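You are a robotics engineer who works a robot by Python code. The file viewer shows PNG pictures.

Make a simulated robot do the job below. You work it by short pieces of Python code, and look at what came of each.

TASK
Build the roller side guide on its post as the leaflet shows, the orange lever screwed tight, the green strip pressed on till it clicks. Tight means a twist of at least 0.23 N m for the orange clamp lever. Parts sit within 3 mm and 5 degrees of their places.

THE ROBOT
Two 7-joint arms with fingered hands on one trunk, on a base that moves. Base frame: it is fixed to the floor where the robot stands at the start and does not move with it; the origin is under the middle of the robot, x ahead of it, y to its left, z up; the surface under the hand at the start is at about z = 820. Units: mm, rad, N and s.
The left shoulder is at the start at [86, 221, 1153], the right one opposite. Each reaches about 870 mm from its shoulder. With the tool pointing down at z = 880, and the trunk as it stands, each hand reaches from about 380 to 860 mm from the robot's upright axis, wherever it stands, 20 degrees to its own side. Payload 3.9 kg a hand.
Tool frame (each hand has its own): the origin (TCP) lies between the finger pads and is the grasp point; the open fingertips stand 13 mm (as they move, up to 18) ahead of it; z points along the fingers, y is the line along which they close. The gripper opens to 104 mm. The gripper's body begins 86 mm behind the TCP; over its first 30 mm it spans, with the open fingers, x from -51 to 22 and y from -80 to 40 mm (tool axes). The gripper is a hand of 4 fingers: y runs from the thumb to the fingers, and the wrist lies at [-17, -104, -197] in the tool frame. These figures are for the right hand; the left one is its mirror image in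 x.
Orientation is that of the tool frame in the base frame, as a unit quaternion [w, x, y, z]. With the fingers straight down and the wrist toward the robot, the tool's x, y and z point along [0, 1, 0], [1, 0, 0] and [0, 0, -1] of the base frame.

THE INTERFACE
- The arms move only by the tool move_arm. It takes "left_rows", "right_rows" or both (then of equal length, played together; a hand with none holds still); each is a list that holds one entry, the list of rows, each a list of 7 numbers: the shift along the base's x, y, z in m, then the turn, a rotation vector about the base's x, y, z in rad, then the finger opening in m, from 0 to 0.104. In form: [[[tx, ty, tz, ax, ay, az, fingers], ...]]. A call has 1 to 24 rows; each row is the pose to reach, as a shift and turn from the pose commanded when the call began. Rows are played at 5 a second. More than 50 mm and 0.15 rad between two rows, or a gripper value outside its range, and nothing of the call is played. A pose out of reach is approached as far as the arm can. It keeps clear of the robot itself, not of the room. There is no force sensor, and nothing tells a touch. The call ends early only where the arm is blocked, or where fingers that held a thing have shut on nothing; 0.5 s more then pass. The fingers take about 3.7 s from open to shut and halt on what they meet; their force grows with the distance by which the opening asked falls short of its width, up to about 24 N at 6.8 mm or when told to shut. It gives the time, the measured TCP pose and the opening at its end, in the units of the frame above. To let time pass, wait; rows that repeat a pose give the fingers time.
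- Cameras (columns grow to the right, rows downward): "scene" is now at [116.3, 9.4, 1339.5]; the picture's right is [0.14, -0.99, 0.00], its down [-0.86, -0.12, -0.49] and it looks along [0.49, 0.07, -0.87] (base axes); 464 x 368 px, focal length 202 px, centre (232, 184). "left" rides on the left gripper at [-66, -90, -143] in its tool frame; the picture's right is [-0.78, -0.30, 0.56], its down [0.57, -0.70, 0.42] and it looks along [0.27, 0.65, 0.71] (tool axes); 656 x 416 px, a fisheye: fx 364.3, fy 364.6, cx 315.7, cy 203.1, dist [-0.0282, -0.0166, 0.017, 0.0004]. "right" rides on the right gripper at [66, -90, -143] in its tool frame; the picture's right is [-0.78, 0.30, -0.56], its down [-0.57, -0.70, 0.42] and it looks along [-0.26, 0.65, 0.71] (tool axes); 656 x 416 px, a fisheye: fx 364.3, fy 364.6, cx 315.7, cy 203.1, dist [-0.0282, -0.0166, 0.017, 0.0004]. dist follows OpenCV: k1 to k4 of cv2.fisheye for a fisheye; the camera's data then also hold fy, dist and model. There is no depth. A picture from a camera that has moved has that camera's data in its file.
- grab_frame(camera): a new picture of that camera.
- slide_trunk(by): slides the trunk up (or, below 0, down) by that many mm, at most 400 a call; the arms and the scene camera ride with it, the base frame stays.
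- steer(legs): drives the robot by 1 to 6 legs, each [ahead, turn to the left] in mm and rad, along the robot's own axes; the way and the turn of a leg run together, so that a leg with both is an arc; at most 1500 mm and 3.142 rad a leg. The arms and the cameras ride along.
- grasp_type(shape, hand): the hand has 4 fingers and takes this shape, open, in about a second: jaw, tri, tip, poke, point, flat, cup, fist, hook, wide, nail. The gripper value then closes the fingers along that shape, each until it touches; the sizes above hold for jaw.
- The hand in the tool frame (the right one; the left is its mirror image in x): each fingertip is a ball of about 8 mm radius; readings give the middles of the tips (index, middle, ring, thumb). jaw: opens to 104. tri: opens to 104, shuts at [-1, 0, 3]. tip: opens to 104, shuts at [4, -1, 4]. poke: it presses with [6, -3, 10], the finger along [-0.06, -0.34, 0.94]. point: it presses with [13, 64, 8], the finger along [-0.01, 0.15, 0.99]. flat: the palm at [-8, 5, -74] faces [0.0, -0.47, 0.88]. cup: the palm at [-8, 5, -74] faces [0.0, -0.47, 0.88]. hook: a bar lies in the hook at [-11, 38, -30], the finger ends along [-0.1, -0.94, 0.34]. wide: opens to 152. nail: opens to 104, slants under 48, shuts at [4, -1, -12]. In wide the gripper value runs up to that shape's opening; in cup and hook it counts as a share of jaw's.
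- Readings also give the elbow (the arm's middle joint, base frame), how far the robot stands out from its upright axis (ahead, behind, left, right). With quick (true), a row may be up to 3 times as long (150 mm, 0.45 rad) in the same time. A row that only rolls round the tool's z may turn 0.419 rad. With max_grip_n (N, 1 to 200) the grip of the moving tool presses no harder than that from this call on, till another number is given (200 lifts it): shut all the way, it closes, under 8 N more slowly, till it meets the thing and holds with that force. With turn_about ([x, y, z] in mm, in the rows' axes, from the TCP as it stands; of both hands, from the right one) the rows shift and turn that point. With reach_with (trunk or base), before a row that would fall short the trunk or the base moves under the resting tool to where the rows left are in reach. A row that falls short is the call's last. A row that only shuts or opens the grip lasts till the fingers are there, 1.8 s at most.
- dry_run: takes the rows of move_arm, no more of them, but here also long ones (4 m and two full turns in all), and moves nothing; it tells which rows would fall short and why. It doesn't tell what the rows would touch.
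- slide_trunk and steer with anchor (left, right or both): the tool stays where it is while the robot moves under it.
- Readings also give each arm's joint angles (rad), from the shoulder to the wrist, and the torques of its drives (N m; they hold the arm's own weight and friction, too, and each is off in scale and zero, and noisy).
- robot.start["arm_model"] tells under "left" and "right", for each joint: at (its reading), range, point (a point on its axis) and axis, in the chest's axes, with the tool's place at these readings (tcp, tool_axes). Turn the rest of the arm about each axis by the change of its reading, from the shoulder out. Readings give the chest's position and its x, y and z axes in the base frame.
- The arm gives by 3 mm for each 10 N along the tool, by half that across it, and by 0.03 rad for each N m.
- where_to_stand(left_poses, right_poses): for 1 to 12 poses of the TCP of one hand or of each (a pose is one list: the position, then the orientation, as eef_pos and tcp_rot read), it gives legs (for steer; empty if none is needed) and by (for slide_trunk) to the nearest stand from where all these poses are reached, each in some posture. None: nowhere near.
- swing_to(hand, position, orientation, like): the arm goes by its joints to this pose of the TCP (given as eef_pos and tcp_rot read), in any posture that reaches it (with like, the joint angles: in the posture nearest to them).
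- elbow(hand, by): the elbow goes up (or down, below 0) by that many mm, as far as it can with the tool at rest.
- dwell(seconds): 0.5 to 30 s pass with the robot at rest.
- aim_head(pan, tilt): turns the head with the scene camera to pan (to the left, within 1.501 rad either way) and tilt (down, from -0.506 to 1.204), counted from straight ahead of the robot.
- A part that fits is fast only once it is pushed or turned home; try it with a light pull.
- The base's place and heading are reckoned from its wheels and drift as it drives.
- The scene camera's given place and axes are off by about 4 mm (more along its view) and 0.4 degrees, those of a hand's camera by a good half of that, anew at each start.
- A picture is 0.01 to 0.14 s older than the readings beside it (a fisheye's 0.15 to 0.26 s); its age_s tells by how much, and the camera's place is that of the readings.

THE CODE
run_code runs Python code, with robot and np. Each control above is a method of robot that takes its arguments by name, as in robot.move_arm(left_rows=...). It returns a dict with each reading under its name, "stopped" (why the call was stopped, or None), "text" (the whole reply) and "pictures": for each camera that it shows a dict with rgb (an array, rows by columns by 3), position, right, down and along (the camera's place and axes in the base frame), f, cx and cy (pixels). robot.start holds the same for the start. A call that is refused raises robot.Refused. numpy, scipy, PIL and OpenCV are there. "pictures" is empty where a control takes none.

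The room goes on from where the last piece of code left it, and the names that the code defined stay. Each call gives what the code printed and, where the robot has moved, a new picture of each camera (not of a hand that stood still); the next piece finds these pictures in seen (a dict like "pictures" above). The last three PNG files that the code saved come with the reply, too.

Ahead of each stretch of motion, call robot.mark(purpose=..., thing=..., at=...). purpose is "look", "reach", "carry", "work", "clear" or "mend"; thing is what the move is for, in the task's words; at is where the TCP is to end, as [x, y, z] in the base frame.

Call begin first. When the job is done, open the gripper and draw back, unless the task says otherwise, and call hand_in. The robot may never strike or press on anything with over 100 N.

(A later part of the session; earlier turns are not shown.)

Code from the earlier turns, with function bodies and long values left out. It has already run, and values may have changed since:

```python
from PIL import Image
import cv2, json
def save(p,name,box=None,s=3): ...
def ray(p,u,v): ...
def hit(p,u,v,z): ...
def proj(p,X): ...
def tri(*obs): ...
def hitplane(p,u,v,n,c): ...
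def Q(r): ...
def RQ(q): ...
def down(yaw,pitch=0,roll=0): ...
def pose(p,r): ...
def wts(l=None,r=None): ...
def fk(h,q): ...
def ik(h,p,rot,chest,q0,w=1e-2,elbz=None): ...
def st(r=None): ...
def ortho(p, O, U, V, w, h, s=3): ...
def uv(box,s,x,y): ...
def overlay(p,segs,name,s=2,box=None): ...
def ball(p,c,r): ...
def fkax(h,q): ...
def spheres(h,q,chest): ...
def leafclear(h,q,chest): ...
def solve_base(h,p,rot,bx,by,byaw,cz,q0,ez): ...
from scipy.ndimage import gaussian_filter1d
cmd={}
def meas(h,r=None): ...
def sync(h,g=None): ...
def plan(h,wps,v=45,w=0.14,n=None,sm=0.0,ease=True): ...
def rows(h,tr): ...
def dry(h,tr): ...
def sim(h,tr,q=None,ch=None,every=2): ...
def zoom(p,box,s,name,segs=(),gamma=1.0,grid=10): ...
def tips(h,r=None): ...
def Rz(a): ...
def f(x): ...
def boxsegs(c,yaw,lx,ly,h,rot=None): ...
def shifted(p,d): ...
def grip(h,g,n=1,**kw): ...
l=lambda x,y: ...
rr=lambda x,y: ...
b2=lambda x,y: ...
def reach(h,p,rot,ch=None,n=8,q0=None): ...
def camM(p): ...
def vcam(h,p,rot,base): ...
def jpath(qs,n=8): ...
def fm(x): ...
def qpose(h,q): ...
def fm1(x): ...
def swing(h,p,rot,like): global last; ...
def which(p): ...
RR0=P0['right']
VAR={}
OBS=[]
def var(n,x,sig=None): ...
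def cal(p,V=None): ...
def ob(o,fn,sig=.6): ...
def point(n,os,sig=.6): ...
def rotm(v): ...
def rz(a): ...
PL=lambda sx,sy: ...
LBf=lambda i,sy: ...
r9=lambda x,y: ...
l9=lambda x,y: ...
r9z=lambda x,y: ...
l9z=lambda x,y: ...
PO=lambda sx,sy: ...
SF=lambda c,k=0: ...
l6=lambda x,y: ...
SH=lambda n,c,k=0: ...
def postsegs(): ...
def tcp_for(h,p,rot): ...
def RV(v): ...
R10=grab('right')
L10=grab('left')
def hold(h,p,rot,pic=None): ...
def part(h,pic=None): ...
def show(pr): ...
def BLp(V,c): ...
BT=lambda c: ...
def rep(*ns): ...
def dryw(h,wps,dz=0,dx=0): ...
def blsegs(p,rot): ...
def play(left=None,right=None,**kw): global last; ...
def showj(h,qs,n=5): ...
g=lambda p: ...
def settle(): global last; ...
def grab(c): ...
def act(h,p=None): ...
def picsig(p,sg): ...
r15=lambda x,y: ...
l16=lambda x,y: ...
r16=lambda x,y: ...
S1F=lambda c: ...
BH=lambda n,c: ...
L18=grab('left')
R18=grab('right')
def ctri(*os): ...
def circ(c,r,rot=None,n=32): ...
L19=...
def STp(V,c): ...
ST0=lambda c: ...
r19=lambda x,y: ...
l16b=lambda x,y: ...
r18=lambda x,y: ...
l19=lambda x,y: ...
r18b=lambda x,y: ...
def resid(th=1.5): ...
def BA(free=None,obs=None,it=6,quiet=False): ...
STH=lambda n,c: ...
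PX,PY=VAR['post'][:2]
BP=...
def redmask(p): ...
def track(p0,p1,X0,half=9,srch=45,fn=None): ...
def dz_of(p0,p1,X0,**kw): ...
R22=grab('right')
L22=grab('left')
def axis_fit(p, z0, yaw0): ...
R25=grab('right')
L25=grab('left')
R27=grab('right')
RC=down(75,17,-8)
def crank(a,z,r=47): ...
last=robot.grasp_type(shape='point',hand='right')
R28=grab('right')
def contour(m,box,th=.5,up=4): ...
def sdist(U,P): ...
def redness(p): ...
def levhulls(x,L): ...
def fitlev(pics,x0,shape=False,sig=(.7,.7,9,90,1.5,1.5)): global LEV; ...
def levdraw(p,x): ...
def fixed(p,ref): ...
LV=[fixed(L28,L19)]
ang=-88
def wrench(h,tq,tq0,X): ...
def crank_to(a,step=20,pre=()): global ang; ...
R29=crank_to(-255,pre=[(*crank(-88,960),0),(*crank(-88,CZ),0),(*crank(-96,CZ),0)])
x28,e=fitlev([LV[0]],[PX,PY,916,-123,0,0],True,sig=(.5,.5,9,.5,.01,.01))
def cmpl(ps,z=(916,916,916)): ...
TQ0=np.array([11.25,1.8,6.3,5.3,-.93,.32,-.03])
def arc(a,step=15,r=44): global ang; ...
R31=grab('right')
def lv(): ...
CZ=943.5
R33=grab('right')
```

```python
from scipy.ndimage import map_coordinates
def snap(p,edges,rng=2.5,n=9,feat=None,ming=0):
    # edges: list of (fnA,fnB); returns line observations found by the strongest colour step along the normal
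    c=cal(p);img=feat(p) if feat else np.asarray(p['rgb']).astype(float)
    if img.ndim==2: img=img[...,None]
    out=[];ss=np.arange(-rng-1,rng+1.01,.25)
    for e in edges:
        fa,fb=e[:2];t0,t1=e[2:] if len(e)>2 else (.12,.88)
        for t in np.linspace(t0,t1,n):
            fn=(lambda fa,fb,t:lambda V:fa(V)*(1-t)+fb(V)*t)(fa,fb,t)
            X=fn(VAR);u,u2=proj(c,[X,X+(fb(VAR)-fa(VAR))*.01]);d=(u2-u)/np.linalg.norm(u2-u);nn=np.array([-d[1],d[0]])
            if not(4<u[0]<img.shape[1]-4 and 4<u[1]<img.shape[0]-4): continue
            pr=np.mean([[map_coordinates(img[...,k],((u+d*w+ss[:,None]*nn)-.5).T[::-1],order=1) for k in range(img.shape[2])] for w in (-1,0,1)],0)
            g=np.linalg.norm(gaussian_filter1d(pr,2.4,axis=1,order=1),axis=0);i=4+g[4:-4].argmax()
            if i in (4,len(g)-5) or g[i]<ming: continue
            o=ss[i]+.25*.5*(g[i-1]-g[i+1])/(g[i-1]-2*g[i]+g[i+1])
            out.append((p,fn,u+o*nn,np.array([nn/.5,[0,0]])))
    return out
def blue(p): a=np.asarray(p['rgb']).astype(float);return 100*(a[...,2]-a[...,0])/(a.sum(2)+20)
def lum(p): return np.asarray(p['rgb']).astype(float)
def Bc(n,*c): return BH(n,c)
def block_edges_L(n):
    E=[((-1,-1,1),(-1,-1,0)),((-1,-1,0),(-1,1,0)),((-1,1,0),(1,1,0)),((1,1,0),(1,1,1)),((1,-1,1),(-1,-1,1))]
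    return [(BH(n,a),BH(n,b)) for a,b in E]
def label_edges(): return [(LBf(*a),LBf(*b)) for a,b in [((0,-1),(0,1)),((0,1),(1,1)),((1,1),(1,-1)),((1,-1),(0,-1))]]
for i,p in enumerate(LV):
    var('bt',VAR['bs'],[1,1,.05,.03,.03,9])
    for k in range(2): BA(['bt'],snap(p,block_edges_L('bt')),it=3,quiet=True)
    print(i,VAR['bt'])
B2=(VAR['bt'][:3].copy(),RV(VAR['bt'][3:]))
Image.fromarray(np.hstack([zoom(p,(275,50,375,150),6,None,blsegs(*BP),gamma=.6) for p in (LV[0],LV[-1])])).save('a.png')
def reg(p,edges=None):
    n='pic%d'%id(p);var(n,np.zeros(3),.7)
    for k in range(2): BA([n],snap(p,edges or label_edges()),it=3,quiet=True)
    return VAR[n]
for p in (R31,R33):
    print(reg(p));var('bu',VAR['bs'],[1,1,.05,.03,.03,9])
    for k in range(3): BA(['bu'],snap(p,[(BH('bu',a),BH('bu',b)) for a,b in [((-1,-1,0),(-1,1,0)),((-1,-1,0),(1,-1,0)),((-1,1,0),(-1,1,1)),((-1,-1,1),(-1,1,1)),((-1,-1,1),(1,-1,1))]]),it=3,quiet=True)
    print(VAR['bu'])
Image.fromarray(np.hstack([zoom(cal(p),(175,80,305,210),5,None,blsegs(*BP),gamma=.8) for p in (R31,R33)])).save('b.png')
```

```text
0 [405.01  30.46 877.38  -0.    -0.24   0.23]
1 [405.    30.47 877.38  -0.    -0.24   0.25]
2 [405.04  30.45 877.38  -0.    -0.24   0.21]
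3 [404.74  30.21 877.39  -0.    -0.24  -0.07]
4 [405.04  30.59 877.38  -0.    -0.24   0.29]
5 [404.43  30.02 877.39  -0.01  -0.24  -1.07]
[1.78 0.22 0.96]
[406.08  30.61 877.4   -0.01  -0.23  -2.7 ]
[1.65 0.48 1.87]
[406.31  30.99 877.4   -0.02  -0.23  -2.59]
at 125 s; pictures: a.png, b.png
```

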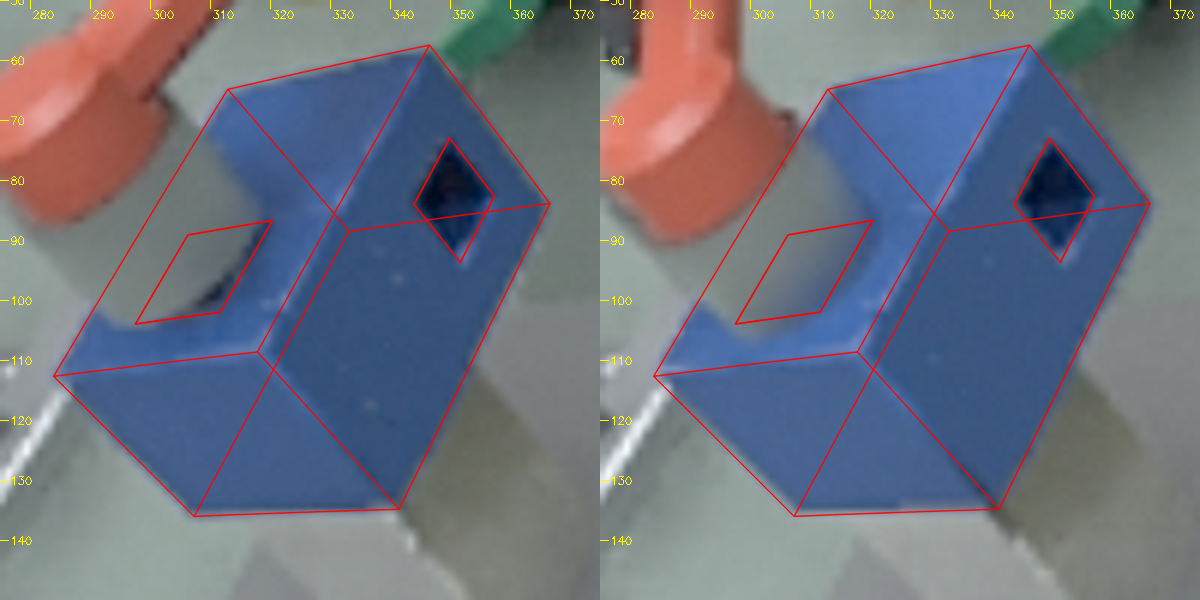

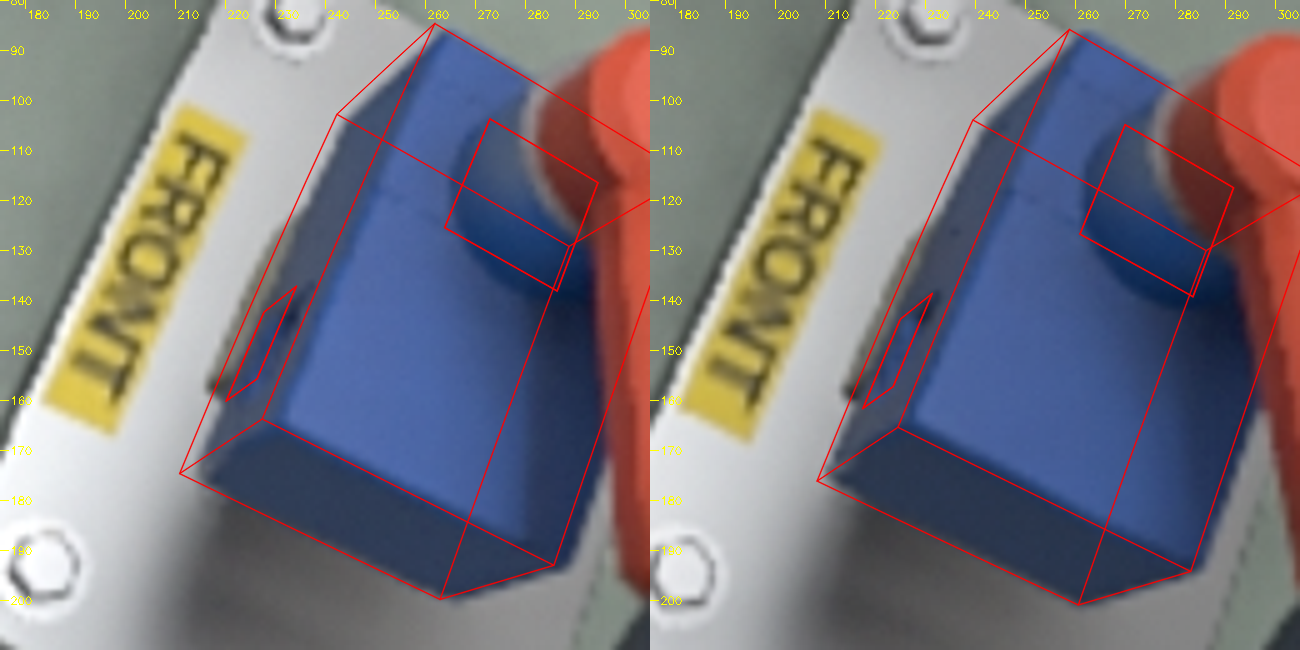

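```python
def blockfit(p):
    var('bt',VAR['bs'],[1,1,.05,.03,.03,9])
    for k in range(3): BA(['bt'],snap(p,block_edges_L('bt')),it=3,quiet=True)
    return VAR['bt'].copy()
robot.mark(purpose='work',thing='orange clamp lever',at=crank(-1518,944)[0].tolist())
for a in (-1505,-1519):
    arc(a,8);F=wrench('right',last['right_joint torques'],TQ0,tips('right')[0])*1000
    LV.append(fixed(grab('left'),L19));b=blockfit(LV[-1]);print('block',b)
    if np.hypot(*F[:2])>10 or b[5]<-2.2: break
settle();LV.append(fixed(grab('left'),L19));print('block',blockfit(LV[-1]),last['right_joint torques']);lv()
```

```text
right at [425.   -68.78 964.23] err [4.73 1.08 1.11] read err [5.03 2.36 0.19] [ 0.03 -0.3  -0.89] gap 0.0 t 125.8 q [0.562, 0.881, -1.075, 2.211, 0.759, -1.23, -0.035]
   a -1505 lag 11.9 tip [12.6, 66.0, -1.5] dq [-2.43  3.04 -1.86  0.16  1.   -1.64 -0.27] F [ 6.48  6.54 -1.68]
block [404.32  29.89 877.4   -0.01  -0.24  -1.8 ]
right at [417.26 -70.8  965.04] err [7.19 2.37 1.93] read err [7.53 2.87 1.89] [ 0.05 -0.53 -1.33] gap 95.9 t 126.6 q [0.541, 0.895, -1.079, 2.243, 0.735, -1.234, -0.014]
   a -1519 lag 11.3 tip [13.7, 62.6, -0.1] dq [-4.2   1.82 -3.9   1.65  1.91 -1.79 -0.37] F [10.93  6.48 -1.79]
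block [404.33  29.27 877.39  -0.    -0.24  -1.74]
block [404.14  29.31 877.39  -0.    -0.24  -1.84] [7.13, 4.28, 2.49, 6.72, 1.23, -1.42, -0.44]
lever [  404.82    28.65   914.1  -1525.82    -0.      -0.  ] 0.31
at 127 s; pictures: scene, right, a.png
```

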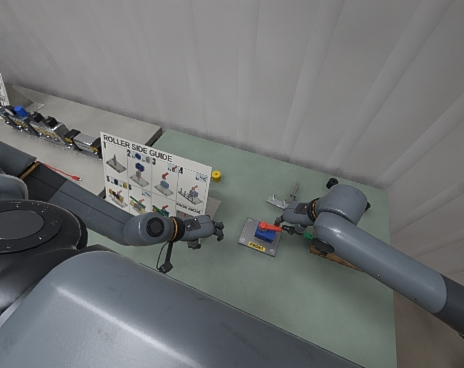

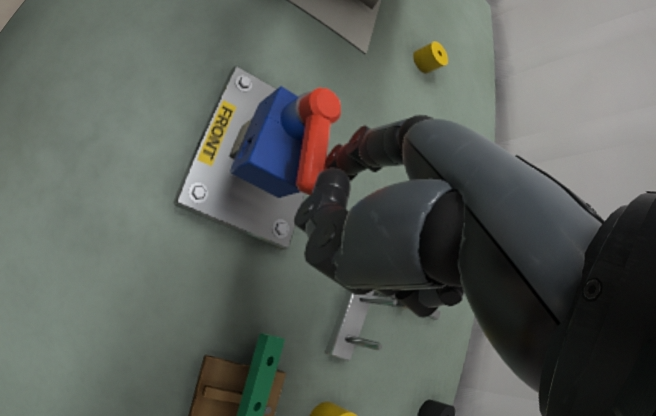

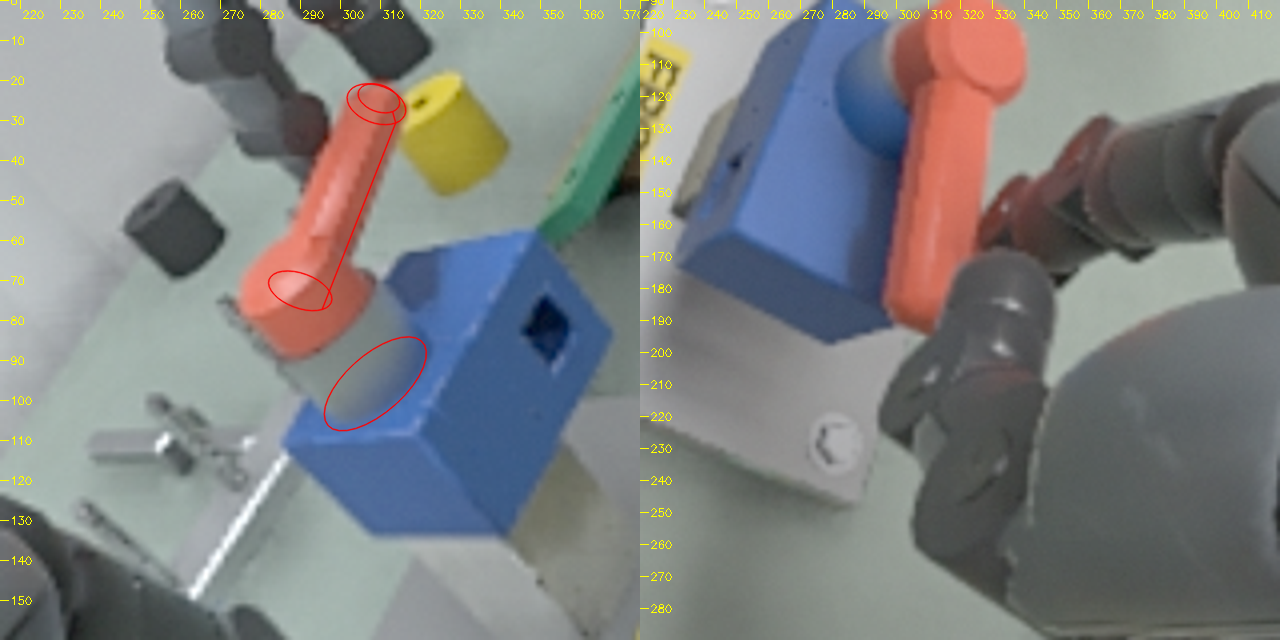

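```python
zoom(R27,(190,55,380,195),6,'a.png',gamma=.8)
zoom(L18,(255,25,465,185),6,'b.png',gamma=.8)
Image.fromarray(np.hstack([zoom(R28,(315,270,440,365),6,None,gamma=.8),zoom(RR0,(35,205,165,347),4,None,gamma=.8)[list(range(568))+[0,0]]])).save('c.png')
```

```text
at 127 s; pictures: a.png, b.png, c.png
```

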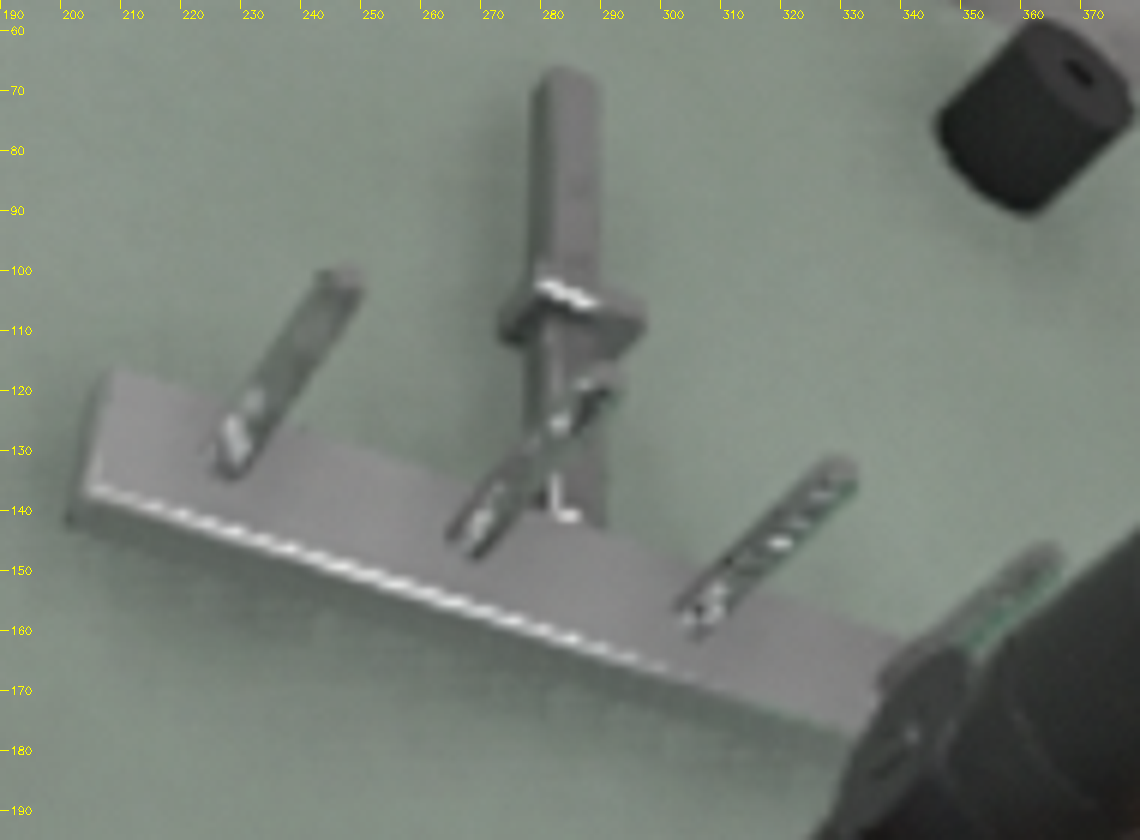

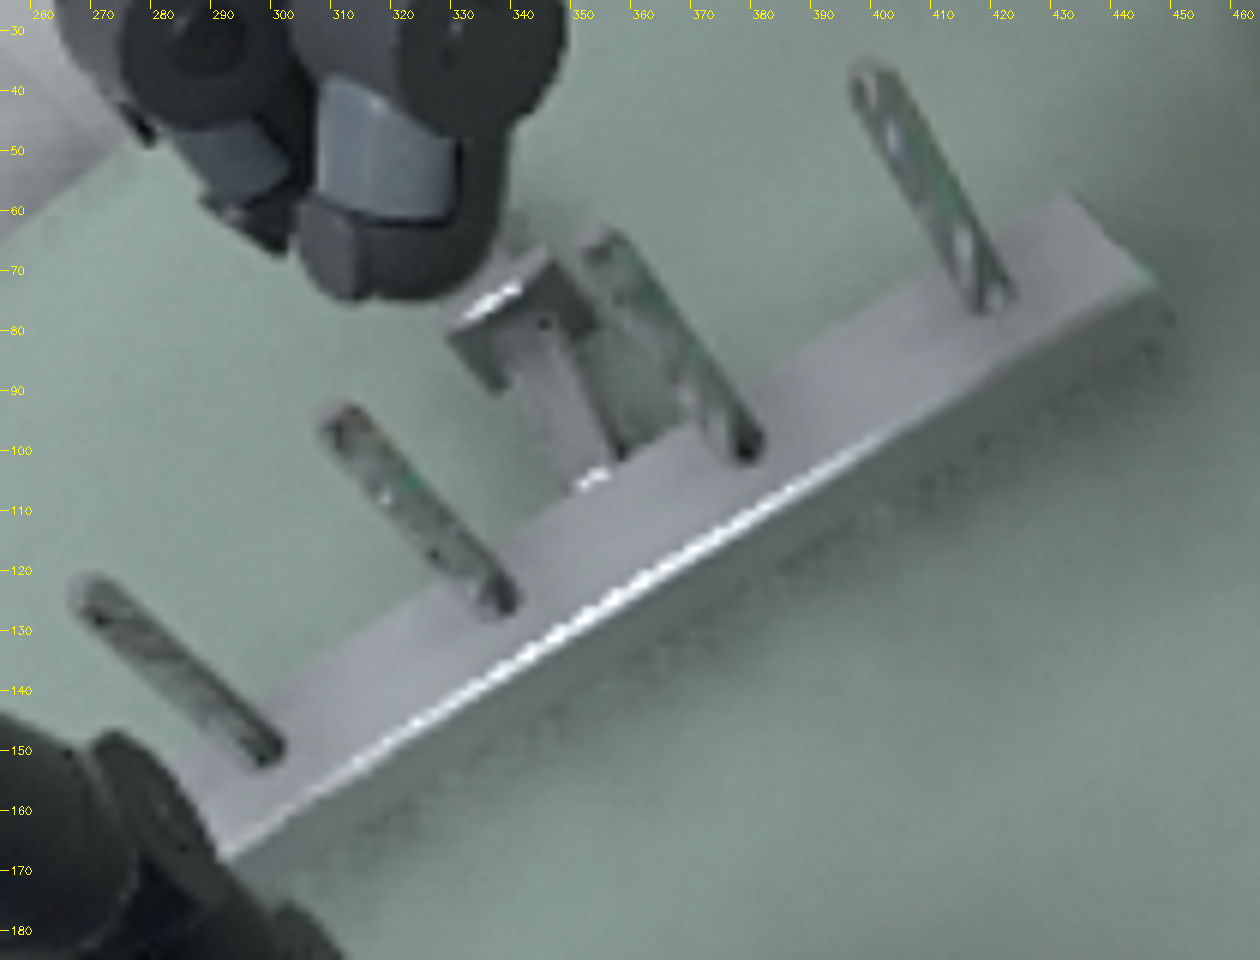

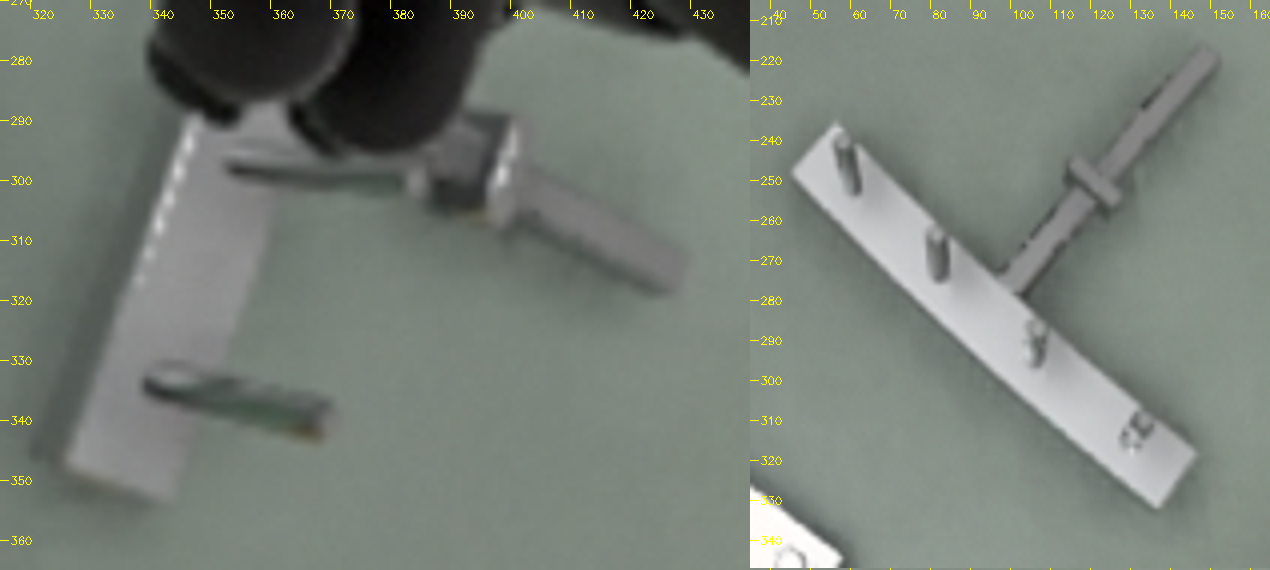

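```python
var('cb0',[567,-38,830,0,-2,-5]);var('cbd',[24,176,48,142,3,62,22,9,12],[1,1,9,9,5,9,5,5,1]) # barW,barL,pinH,rodEnd,rodTop,collarFront,collarW,collarTop,rodW
PINY=[66,22,-22,-66]
def CBp(V,c):
    d=V['cbd']
    if c[0]=='pb': return np.array([0,PINY[c[1]],0.])
    if c[0]=='pt': return np.array([0,PINY[c[1]],d[2]])
    if c[0]=='re': return np.array([d[3],c[1]*d[8]/2,d[4]-(d[8] if len(c)>2 else 0)])
    if c[0]=='co': return np.array([d[5]+c[2],c[1]*d[6]/2,d[7]])
    return np.array([c[0]*d[0]/2,c[1]*d[1]/2,0])
CB=lambda n,c:(lambda V:V[n][:3]+rotm(V[n][3:])@CBp(V,c))
n0=len(OBS)
for u,c in [((107,365),(1,1)),((84,490),(-1,1)),((232,465),('pb',0)),((467,543),('pb',1)),((696,617),('pb',2)),((343,279),('pt',0)),((603,378),('pt',1)),((840,469),('pt',2)),((1048,555),('pt',3)),((553,66),('re',1)),((603,81),('re',-1)),((537,288),('co',1,0)),((645,325),('co',-1,0))]: ob((R27,*uv((190,55),6,*u)),CB('cb0',c))
for u,c in [((90,589),('pt',0)),((338,412),('pt',1)),((598,241),('pt',2)),((868,70),('pt',3)),((266,750),('pb',0)),((499,601),('pb',1)),((744,448),('pb',2)),((996,297),('pb',3)),((1067,189),(1,-1)),((1160,283),(-1,-1)),((445,336),('co',1,0)),((553,261),('co',-1,0))]: ob((L18,*uv((255,25),6,*u)),CB('cb0',c))
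for u,c in [((61,468),(-1,-1)),((173,505),(1,-1)),((158,383),('pb',3)),((325,418),('pt',3)),((235,165),('pb',2)),((418,180),('pt',2)),((672,296),('re',-1)),((692,259),('re',1)),((502,226),('co',-1,3)),((522,118),('co',1,3))]: ob((R28,*uv((315,270),6,*u)),CB('cb0',c))
for u,c in [((837,121),(1,1)),((791,172),(-1,1)),((1158,510),(-1,-1)),((1198,453),(1,-1)),((1212,52),('re',0))]: ob((RR0,*uv((35,205),4,u[0]-750,u[1])),CB('cb0',c))
sd=BA(['cb0','cbd']+['pic%d'%id(p) for p in (R27,L18,R28)],OBS[n0:]);rep('cb0','cbd');resid()
def cbsegs(p,rot):
    d=VAR['cbd'];S=boxsegs(p+rot.apply([0,0,-10]),0,d[0],d[1],10,rot)+boxsegs(p+rot.apply([(d[3]+12)/2,0,d[4]-d[8]]),0,d[3]-12,d[8],d[8],rot)+boxsegs(p+rot.apply([d[5]+3,0,d[7]-d[6]]),0,6,d[6],d[6],rot)
    for y in PINY: S+=[circ(p+rot.apply([0,y,z]),3,rot,12) for z in (0,d[2])]
    return S
CP=(VAR['cb0'][:3].copy(),RV(VAR['cb0'][3:]))
zoom(cal(R27),(190,55,380,195),6,'a.png',cbsegs(*CP),gamma=.8)
zoom(cal(R29),(335,290,455,416),7,'b.png',cbsegs(*CP),gamma=.8)
```

```text
rms [('r', 0.8), ('l', 1.2), ('r', 1.3), ('r', 0.7)]
cb0 [568.91 -37.17 831.93  -0.     1.87  -6.21] [0.41 0.22 0.55 0.16 0.7  0.12]
cbd [ 26.7  174.74  44.9  136.44   3.11  61.57  22.84   6.85  11.36] [0.5  0.44 0.51 1.03 1.67 0.95 0.56 0.92 0.64]
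4 right [220.25 292.  ] [ 0.02 -2.9 ] [468.92 -37.46 832.04]
42 left [435. 246.] [-1.45  0.77] [651.54 530.21 818.96]
57 left [314.5  256.25] [-1.25 -0.92] [642.28 527.56 863.6 ]
238 left [448.33  72.17] [-1.38 -2.08] [ 546.2  -122.59  832.52]
248 right [430.33 313.17] [-0.66 -1.39] [705.19 -46.28 830.6 ]
249 right [398.67 307.67] [-1.53 -0.4 ] [632.06 -55.52 836.7 ]
at 127 s; pictures: a.png, b.png
```

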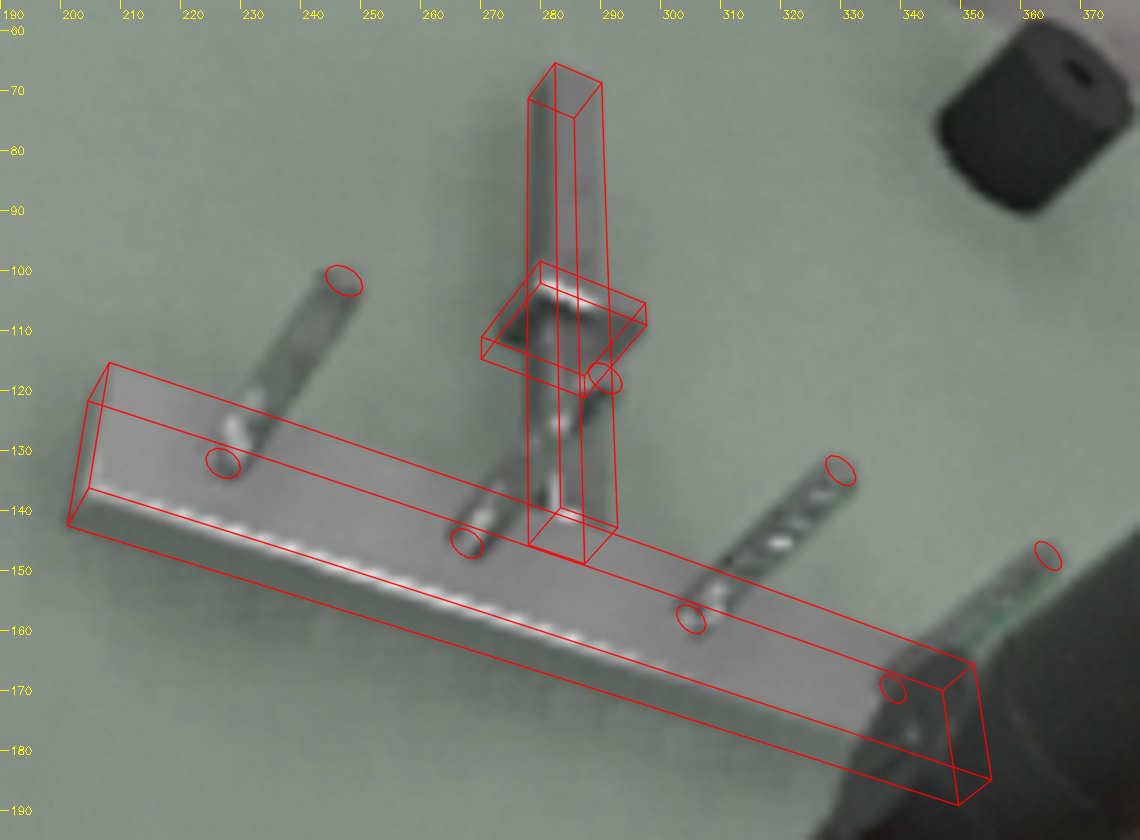

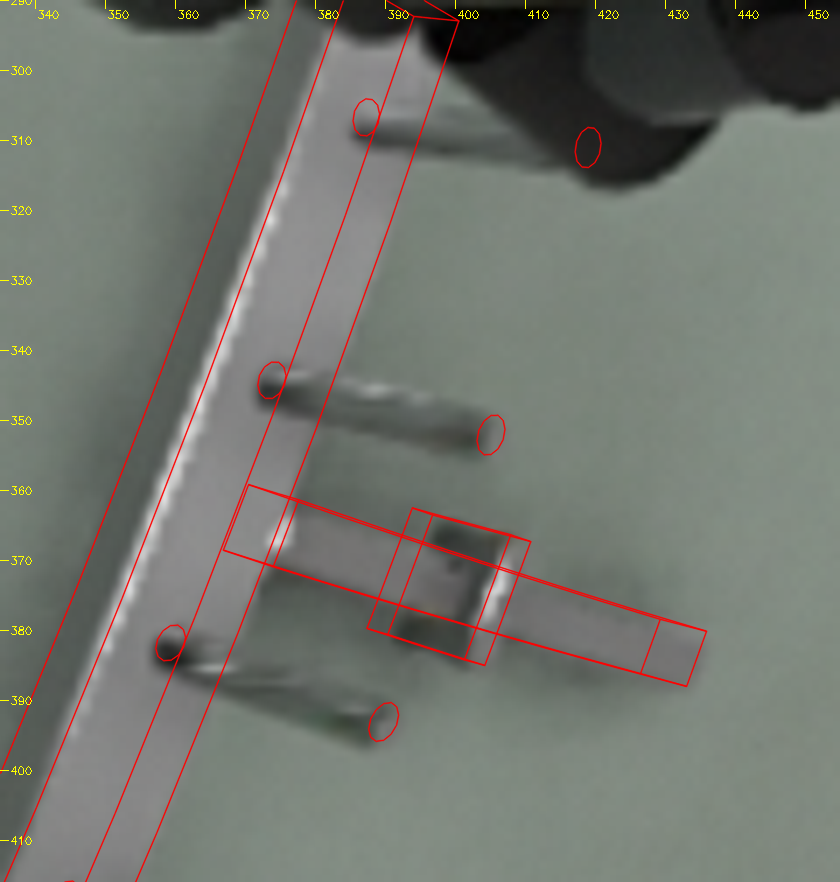

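```python
def toolcam(p,T):
    t,r_=T;c=dict(cal(p));M=r_.inv().as_matrix()@camM(c);c.update(position=r_.inv().apply(c['position']-t),right=M[:,0],down=M[:,1],along=M[:,2]);return c
c1=toolcam(R10,act('left',L10));c2=toolcam(R18,act('left',L18));c3=toolcam(L22,act('right',R22));c4=toolcam(L25,act('right',R25))
def gridortho(c,O,U,V,w,h,s=5):
    im=ortho(c,O,U,V,w,h,s);im=(255*(im/255.)**.6).astype('uint8').copy()
    for i in range(0,w,10): cv2.line(im,(i*s,0),(i*s,h*s),(255,255,0),1) ;cv2.putText(im,str(int((np.array(O)+i*np.array(U))@np.abs(U))),(i*s+2,12),0,.4,(255,0,0))
    for i in range(0,h,10): cv2.line(im,(0,i*s),(w*s,i*s),(255,255,0),1);cv2.putText(im,str(int((np.array(O)+i*np.array(V))@np.abs(V))),(2,i*s+12),0,.4,(255,0,0))
    return im
print(c1['position'],c2['position'],c3['position'],c4['position'])
Image.fromarray(np.hstack([gridortho(c1,[-40,30,-90],[1,0,0],[0,0,1],110,110),gridortho(c2,[32,-50,-90],[0,1,0],[0,0,1],120,110)])).save('a.png')
Image.fromarray(np.hstack([gridortho(c4,[-70,25,-90],[1,0,0],[0,0,1],110,110),gridortho(c3,[-32,-50,-90],[0,1,0],[0,0,1],120,110)])).save('b.png')
```

```text
[  67.3   250.41 -141.9 ] [-265.77   40.62 -132.27] [-164.22  231.82 -101.79] [ 228.82  165.67 -112.84]
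at 127 s; pictures: a.png, b.png
```

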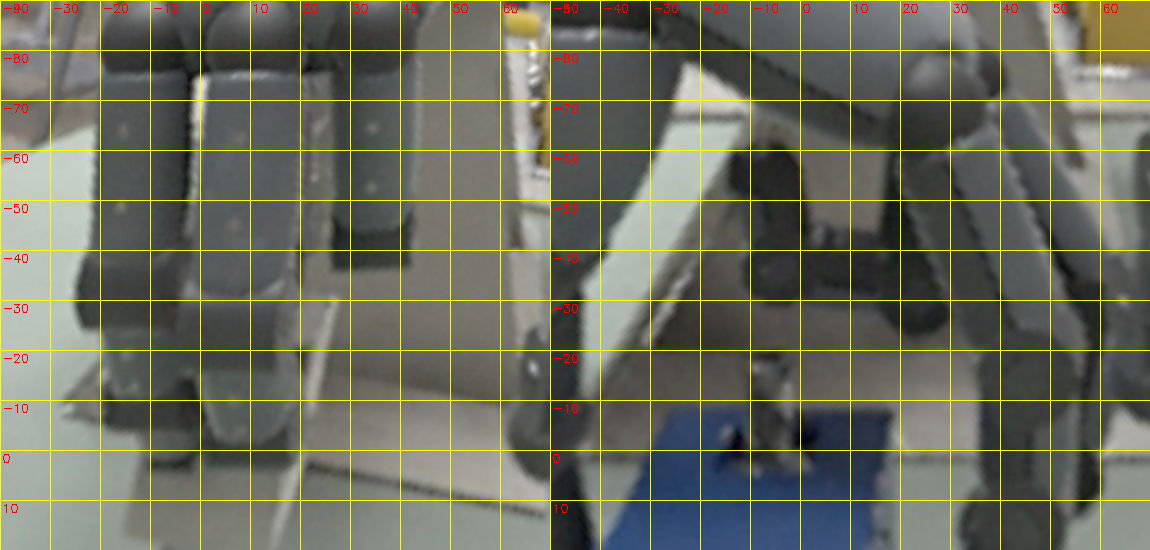

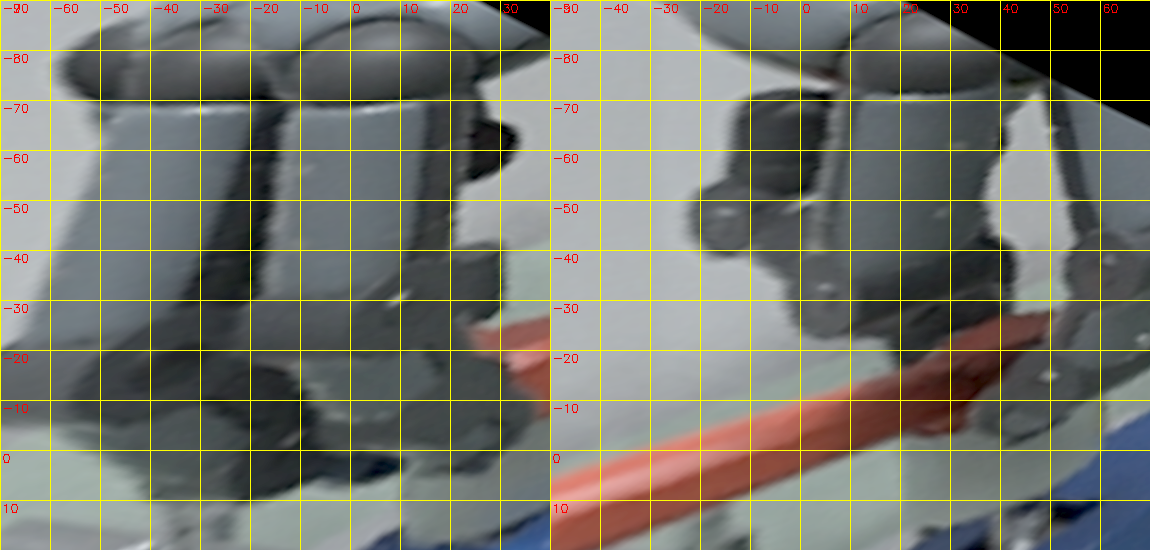

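```python
cy=VAR['cb0'][5]
RG=down(90+cy,0,-3);print(RG.apply([0,0,-50]))
pgc=CP[0]+Rz(cy).apply([31,0,0]);pgc[2]=832.5
W=[(crank(-1495,990)[0],RC),(pgc+[0,0,90],RG),(pgc,RG),(pgc+[0,0,180],RG),([255,2,1010],down(90,0,-3)),([255,2,899],down(90,0,-3)),([345,2,899],down(90,0,-3))]
for dz in (0,-40,-80):
    print(dz,dryw('right',W,dz));print('  left',dryw('left',[],dz))
    for ya,pi in ((0,0),(0,-10),(20,0)):
        print('  blk1',ya,pi,dryw('right',[([748,-185,950],down(ya,pi)),([748,-185,850],down(ya,pi))],dz))
print(ik('right',pgc,RG,last['chest position'],last['right_joint angles']))
```

```text
[-2.6   0.28 49.93]
0 every row is in reach
  left every row is in reach
  blk1 0 0 every row is in reach
  blk1 0 -10 every row is in reach
  blk1 20 0 every row is in reach
-40 every row is in reach
  left every row is in reach
  blk1 0 0 every row is in reach
  blk1 0 -10 every row is in reach
  blk1 20 0 every row is in reach
-80 every row is in reach
  left every row is in reach
  blk1 0 0 every row is in reach
  blk1 0 -10 every row is in reach
  blk1 20 0 every row is in reach
(array([ 0.8 ,  0.43, -1.02,  1.06,  1.49, -0.84, -1.05]), np.float64(0.0029195995410774803), array([[  72.1 , -152.3 , 1343.7 ],
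       [  86.75, -219.96, 1349.62],
       [ 148.34, -248.63, 1295.71],
       [ 305.33, -288.88, 1170.82],
       [ 397.38, -242.89, 1124.11],
       [ 594.92, -145.06, 1029.6 ],
       [ 600.77, -112.38,  985.77]]))
at 127 s; pictures: scene
```

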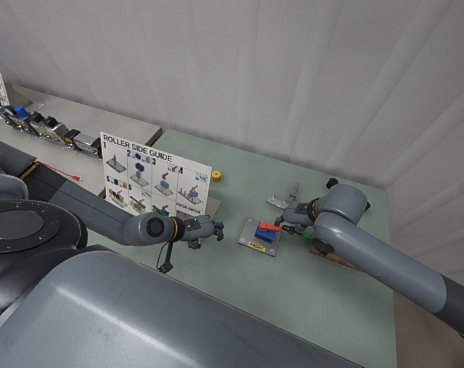

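```python
robot.mark(purpose='reach',thing='pin bar (roller rail)',at=pgc.tolist())
tr=[(*crank(-1505,944,44),0),(*crank(-1495,950,45),0)]
c_save=list(cmd['right']);cmd['right']=list(tr[-1]);tr+=plan('right',[(crank(-1490,985,55)[0],),(pgc+[-20,0,125],RG),(pgc+[0,0,75],RG)],sm=.8);cmd['right']=c_save
play(right=tr)
last=robot.grasp_type(shape='tri',hand='right');cmd['right'][2]=104;print(last['right_finger_gap'],last['right_fingertips'])
R34=grab('right');L34=grab('left');LV.append(fixed(L34,L19));print('block',blockfit(LV[-1]));print(fitlev([LV[-1]],[*x28[:2],914.1,-86,0,0],sig=(.5,.5,2,10,.01,.01)))
zoom(cal(R34),(130,130,400,400),4,'a.png',cbsegs(*CP),gamma=.8)
zoom(LV[-1],(255,5,410,185),6,'b.png',blsegs(*BP)+[np.array([LBf(*c)(VAR) for c in [(0,-1),(0,1),(1,1),(1,-1),(0,-1)]])],gamma=.6)
```

```text
right at [600.28 -40.53 907.7 ] err [ 0.55 -0.01  0.2 ] read err [-0.03 -0.07  0.6 ] [-0.04  0.02  0.12] gap 96.1 t 129.3 q [0.789, 0.538, -0.93, 1.311, 1.395, -0.967, -0.874]
91.2 [[11.4, 59.6, 3.2], [-11.2, 51.4, 5.1], [-30.5, -7.9, -53.6], [1.7, -52.5, 5.0]]
block [404.95  30.74 877.38  -0.    -0.24  -0.83]
(array([404.79,  30.58, 914.4 , -84.75,  -0.  ,  -0.  ]), 0.3)
at 130 s; pictures: scene, right, a.png, b.png
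```

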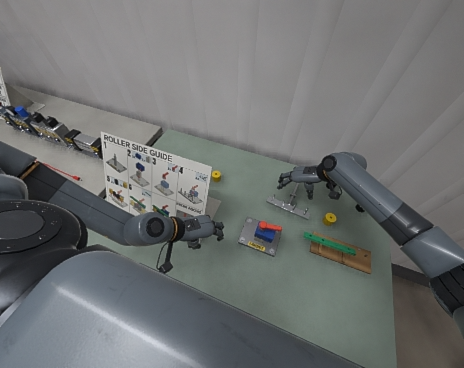

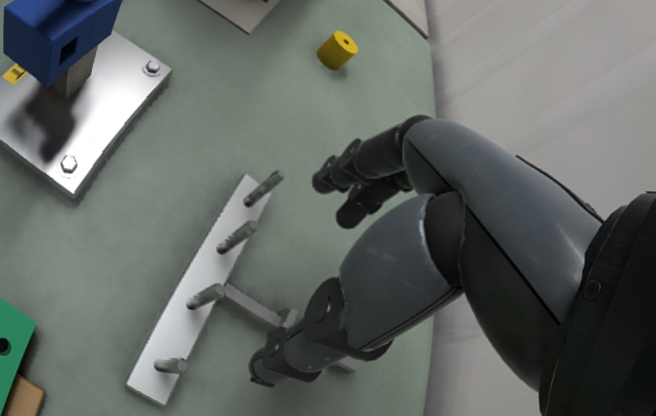

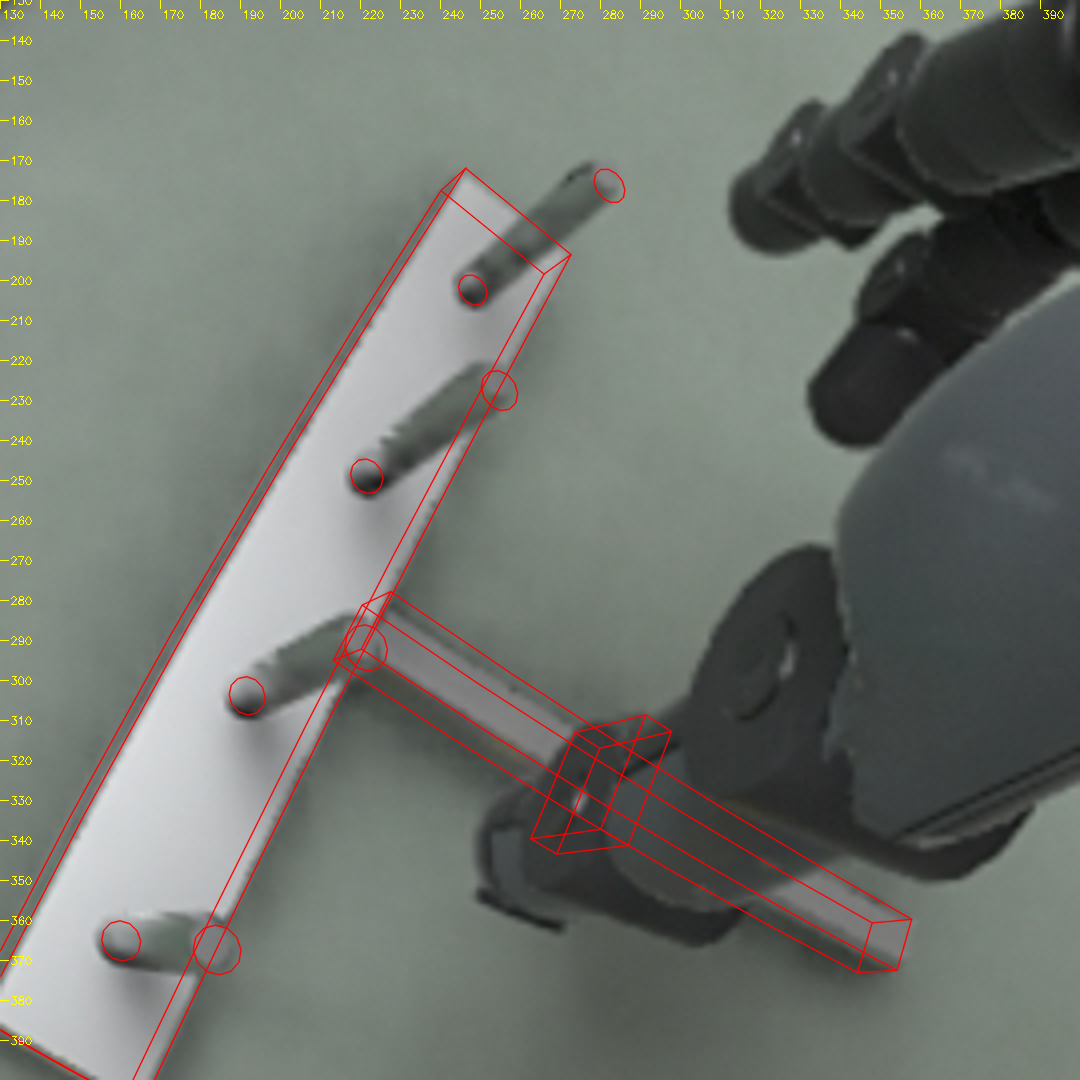

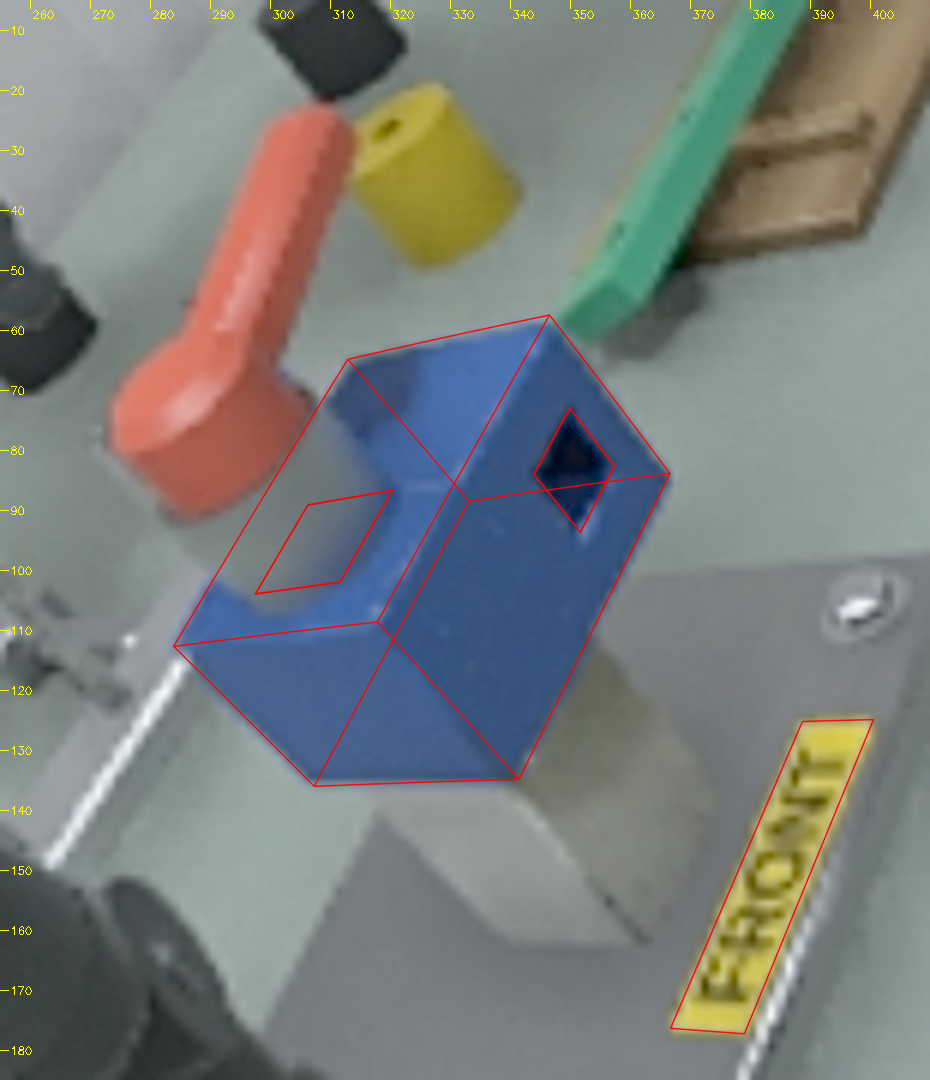

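```python
for u,c in [((603,180),('pt',0)),((492,383),('pt',1)),((358,640),('pt',2)),((208,942),('pt',3)),((472,291),('pb',0)),((366,478),('pb',1)),((246,698),('pb',2)),((120,941),('pb',3)),((464,172),(-1,1)),((568,255),(1,1)),((908,922),('re',1)),((897,965),('re',-1))]: ob((R34,*uv((130,130),4,*u)),CB('cb0',c))
def yellow(p): a=np.asarray(p['rgb']).astype(float);return (a[...,0]+a[...,1])/2-a[...,2]
for p in (R27,R28,L18):
    e=label_edges() if p is not L18 else [label_edges()[0],label_edges()[3]]
    OBS+=snap(p,e,feat=yellow,n=4)
sd=BA();rep('left','right','table','plate','post','bs','cb0','cbd','st0');resid(2) if 0 else None
CP=(VAR['cb0'][:3].copy(),RV(VAR['cb0'][3:]));PX,PY=VAR['post'][:2]
zoom(cal(R34),(180,250,380,400),6,'a.png',cbsegs(*CP),gamma=.8)
zoom(cal(R34),(180,250,380,400),6,'b.png',gamma=.8)
zoom(cal(R34),(0,0,140,110),7,'c.png',blsegs(np.array([404.9,30.5,877.4]),Rz(-.9)),gamma=.6)
```

```text
rms [('l', 0.7), ('r', 0.8), ('s', 0.5), ('s', 0.6), ('r', 1.0), ('l', 0.9), ('l', 0.8), ('l', 0.6), ('l', 0.9), ('l', 1.1), ('r', 0.3), ('l', 0.6), ('l', 0.6), ('r', 0.5), ('l', 0.5), ('l', 0.4), ('l', 0.5), ('r', 0.3), ('l', 0.7), ('r', 0.6), ('l', 0.9), ('r', 0.8), ('r', 0.4)]
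left [ 0.52 -1.87 -1.22 -0.16  0.08 -0.06] [0.55 0.52 0.66 0.07 0.06 0.05]
right [-0.98  0.62  1.21 -0.16  0.03  0.02] [0.53 0.58 0.59 0.07 0.06 0.05]
table [819.38] [0.76]
plate [415.5   30.99 832.31   0.11 106.8  136.57] [0.25 0.22 0.69 0.09 0.31 0.37]
post [405.03  30.86  15.95 928.25] [0.32 0.4  0.48 0.77]
bs [405.09  30.48 877.55   0.01  -0.19   0.15] [0.34 0.39 0.71 0.29 0.31 0.31]
cb0 [569.58 -37.05 831.67  -0.12   0.26  -6.15] [0.35 0.26 0.79 0.13 0.3  0.1 ]
cbd [ 26.24 174.57  45.8  135.91  -0.16  60.8   22.77   5.85  10.39] [0.38 0.4  0.33 0.67 0.92 0.91 0.56 0.79 0.48]
st0 [ 473.82 -203.74  832.66   -0.06   22.47    0.15] [0.34 0.36 0.8  0.15 0.83 0.12]
at 130 s; pictures: a.png, b.png, c.png
```

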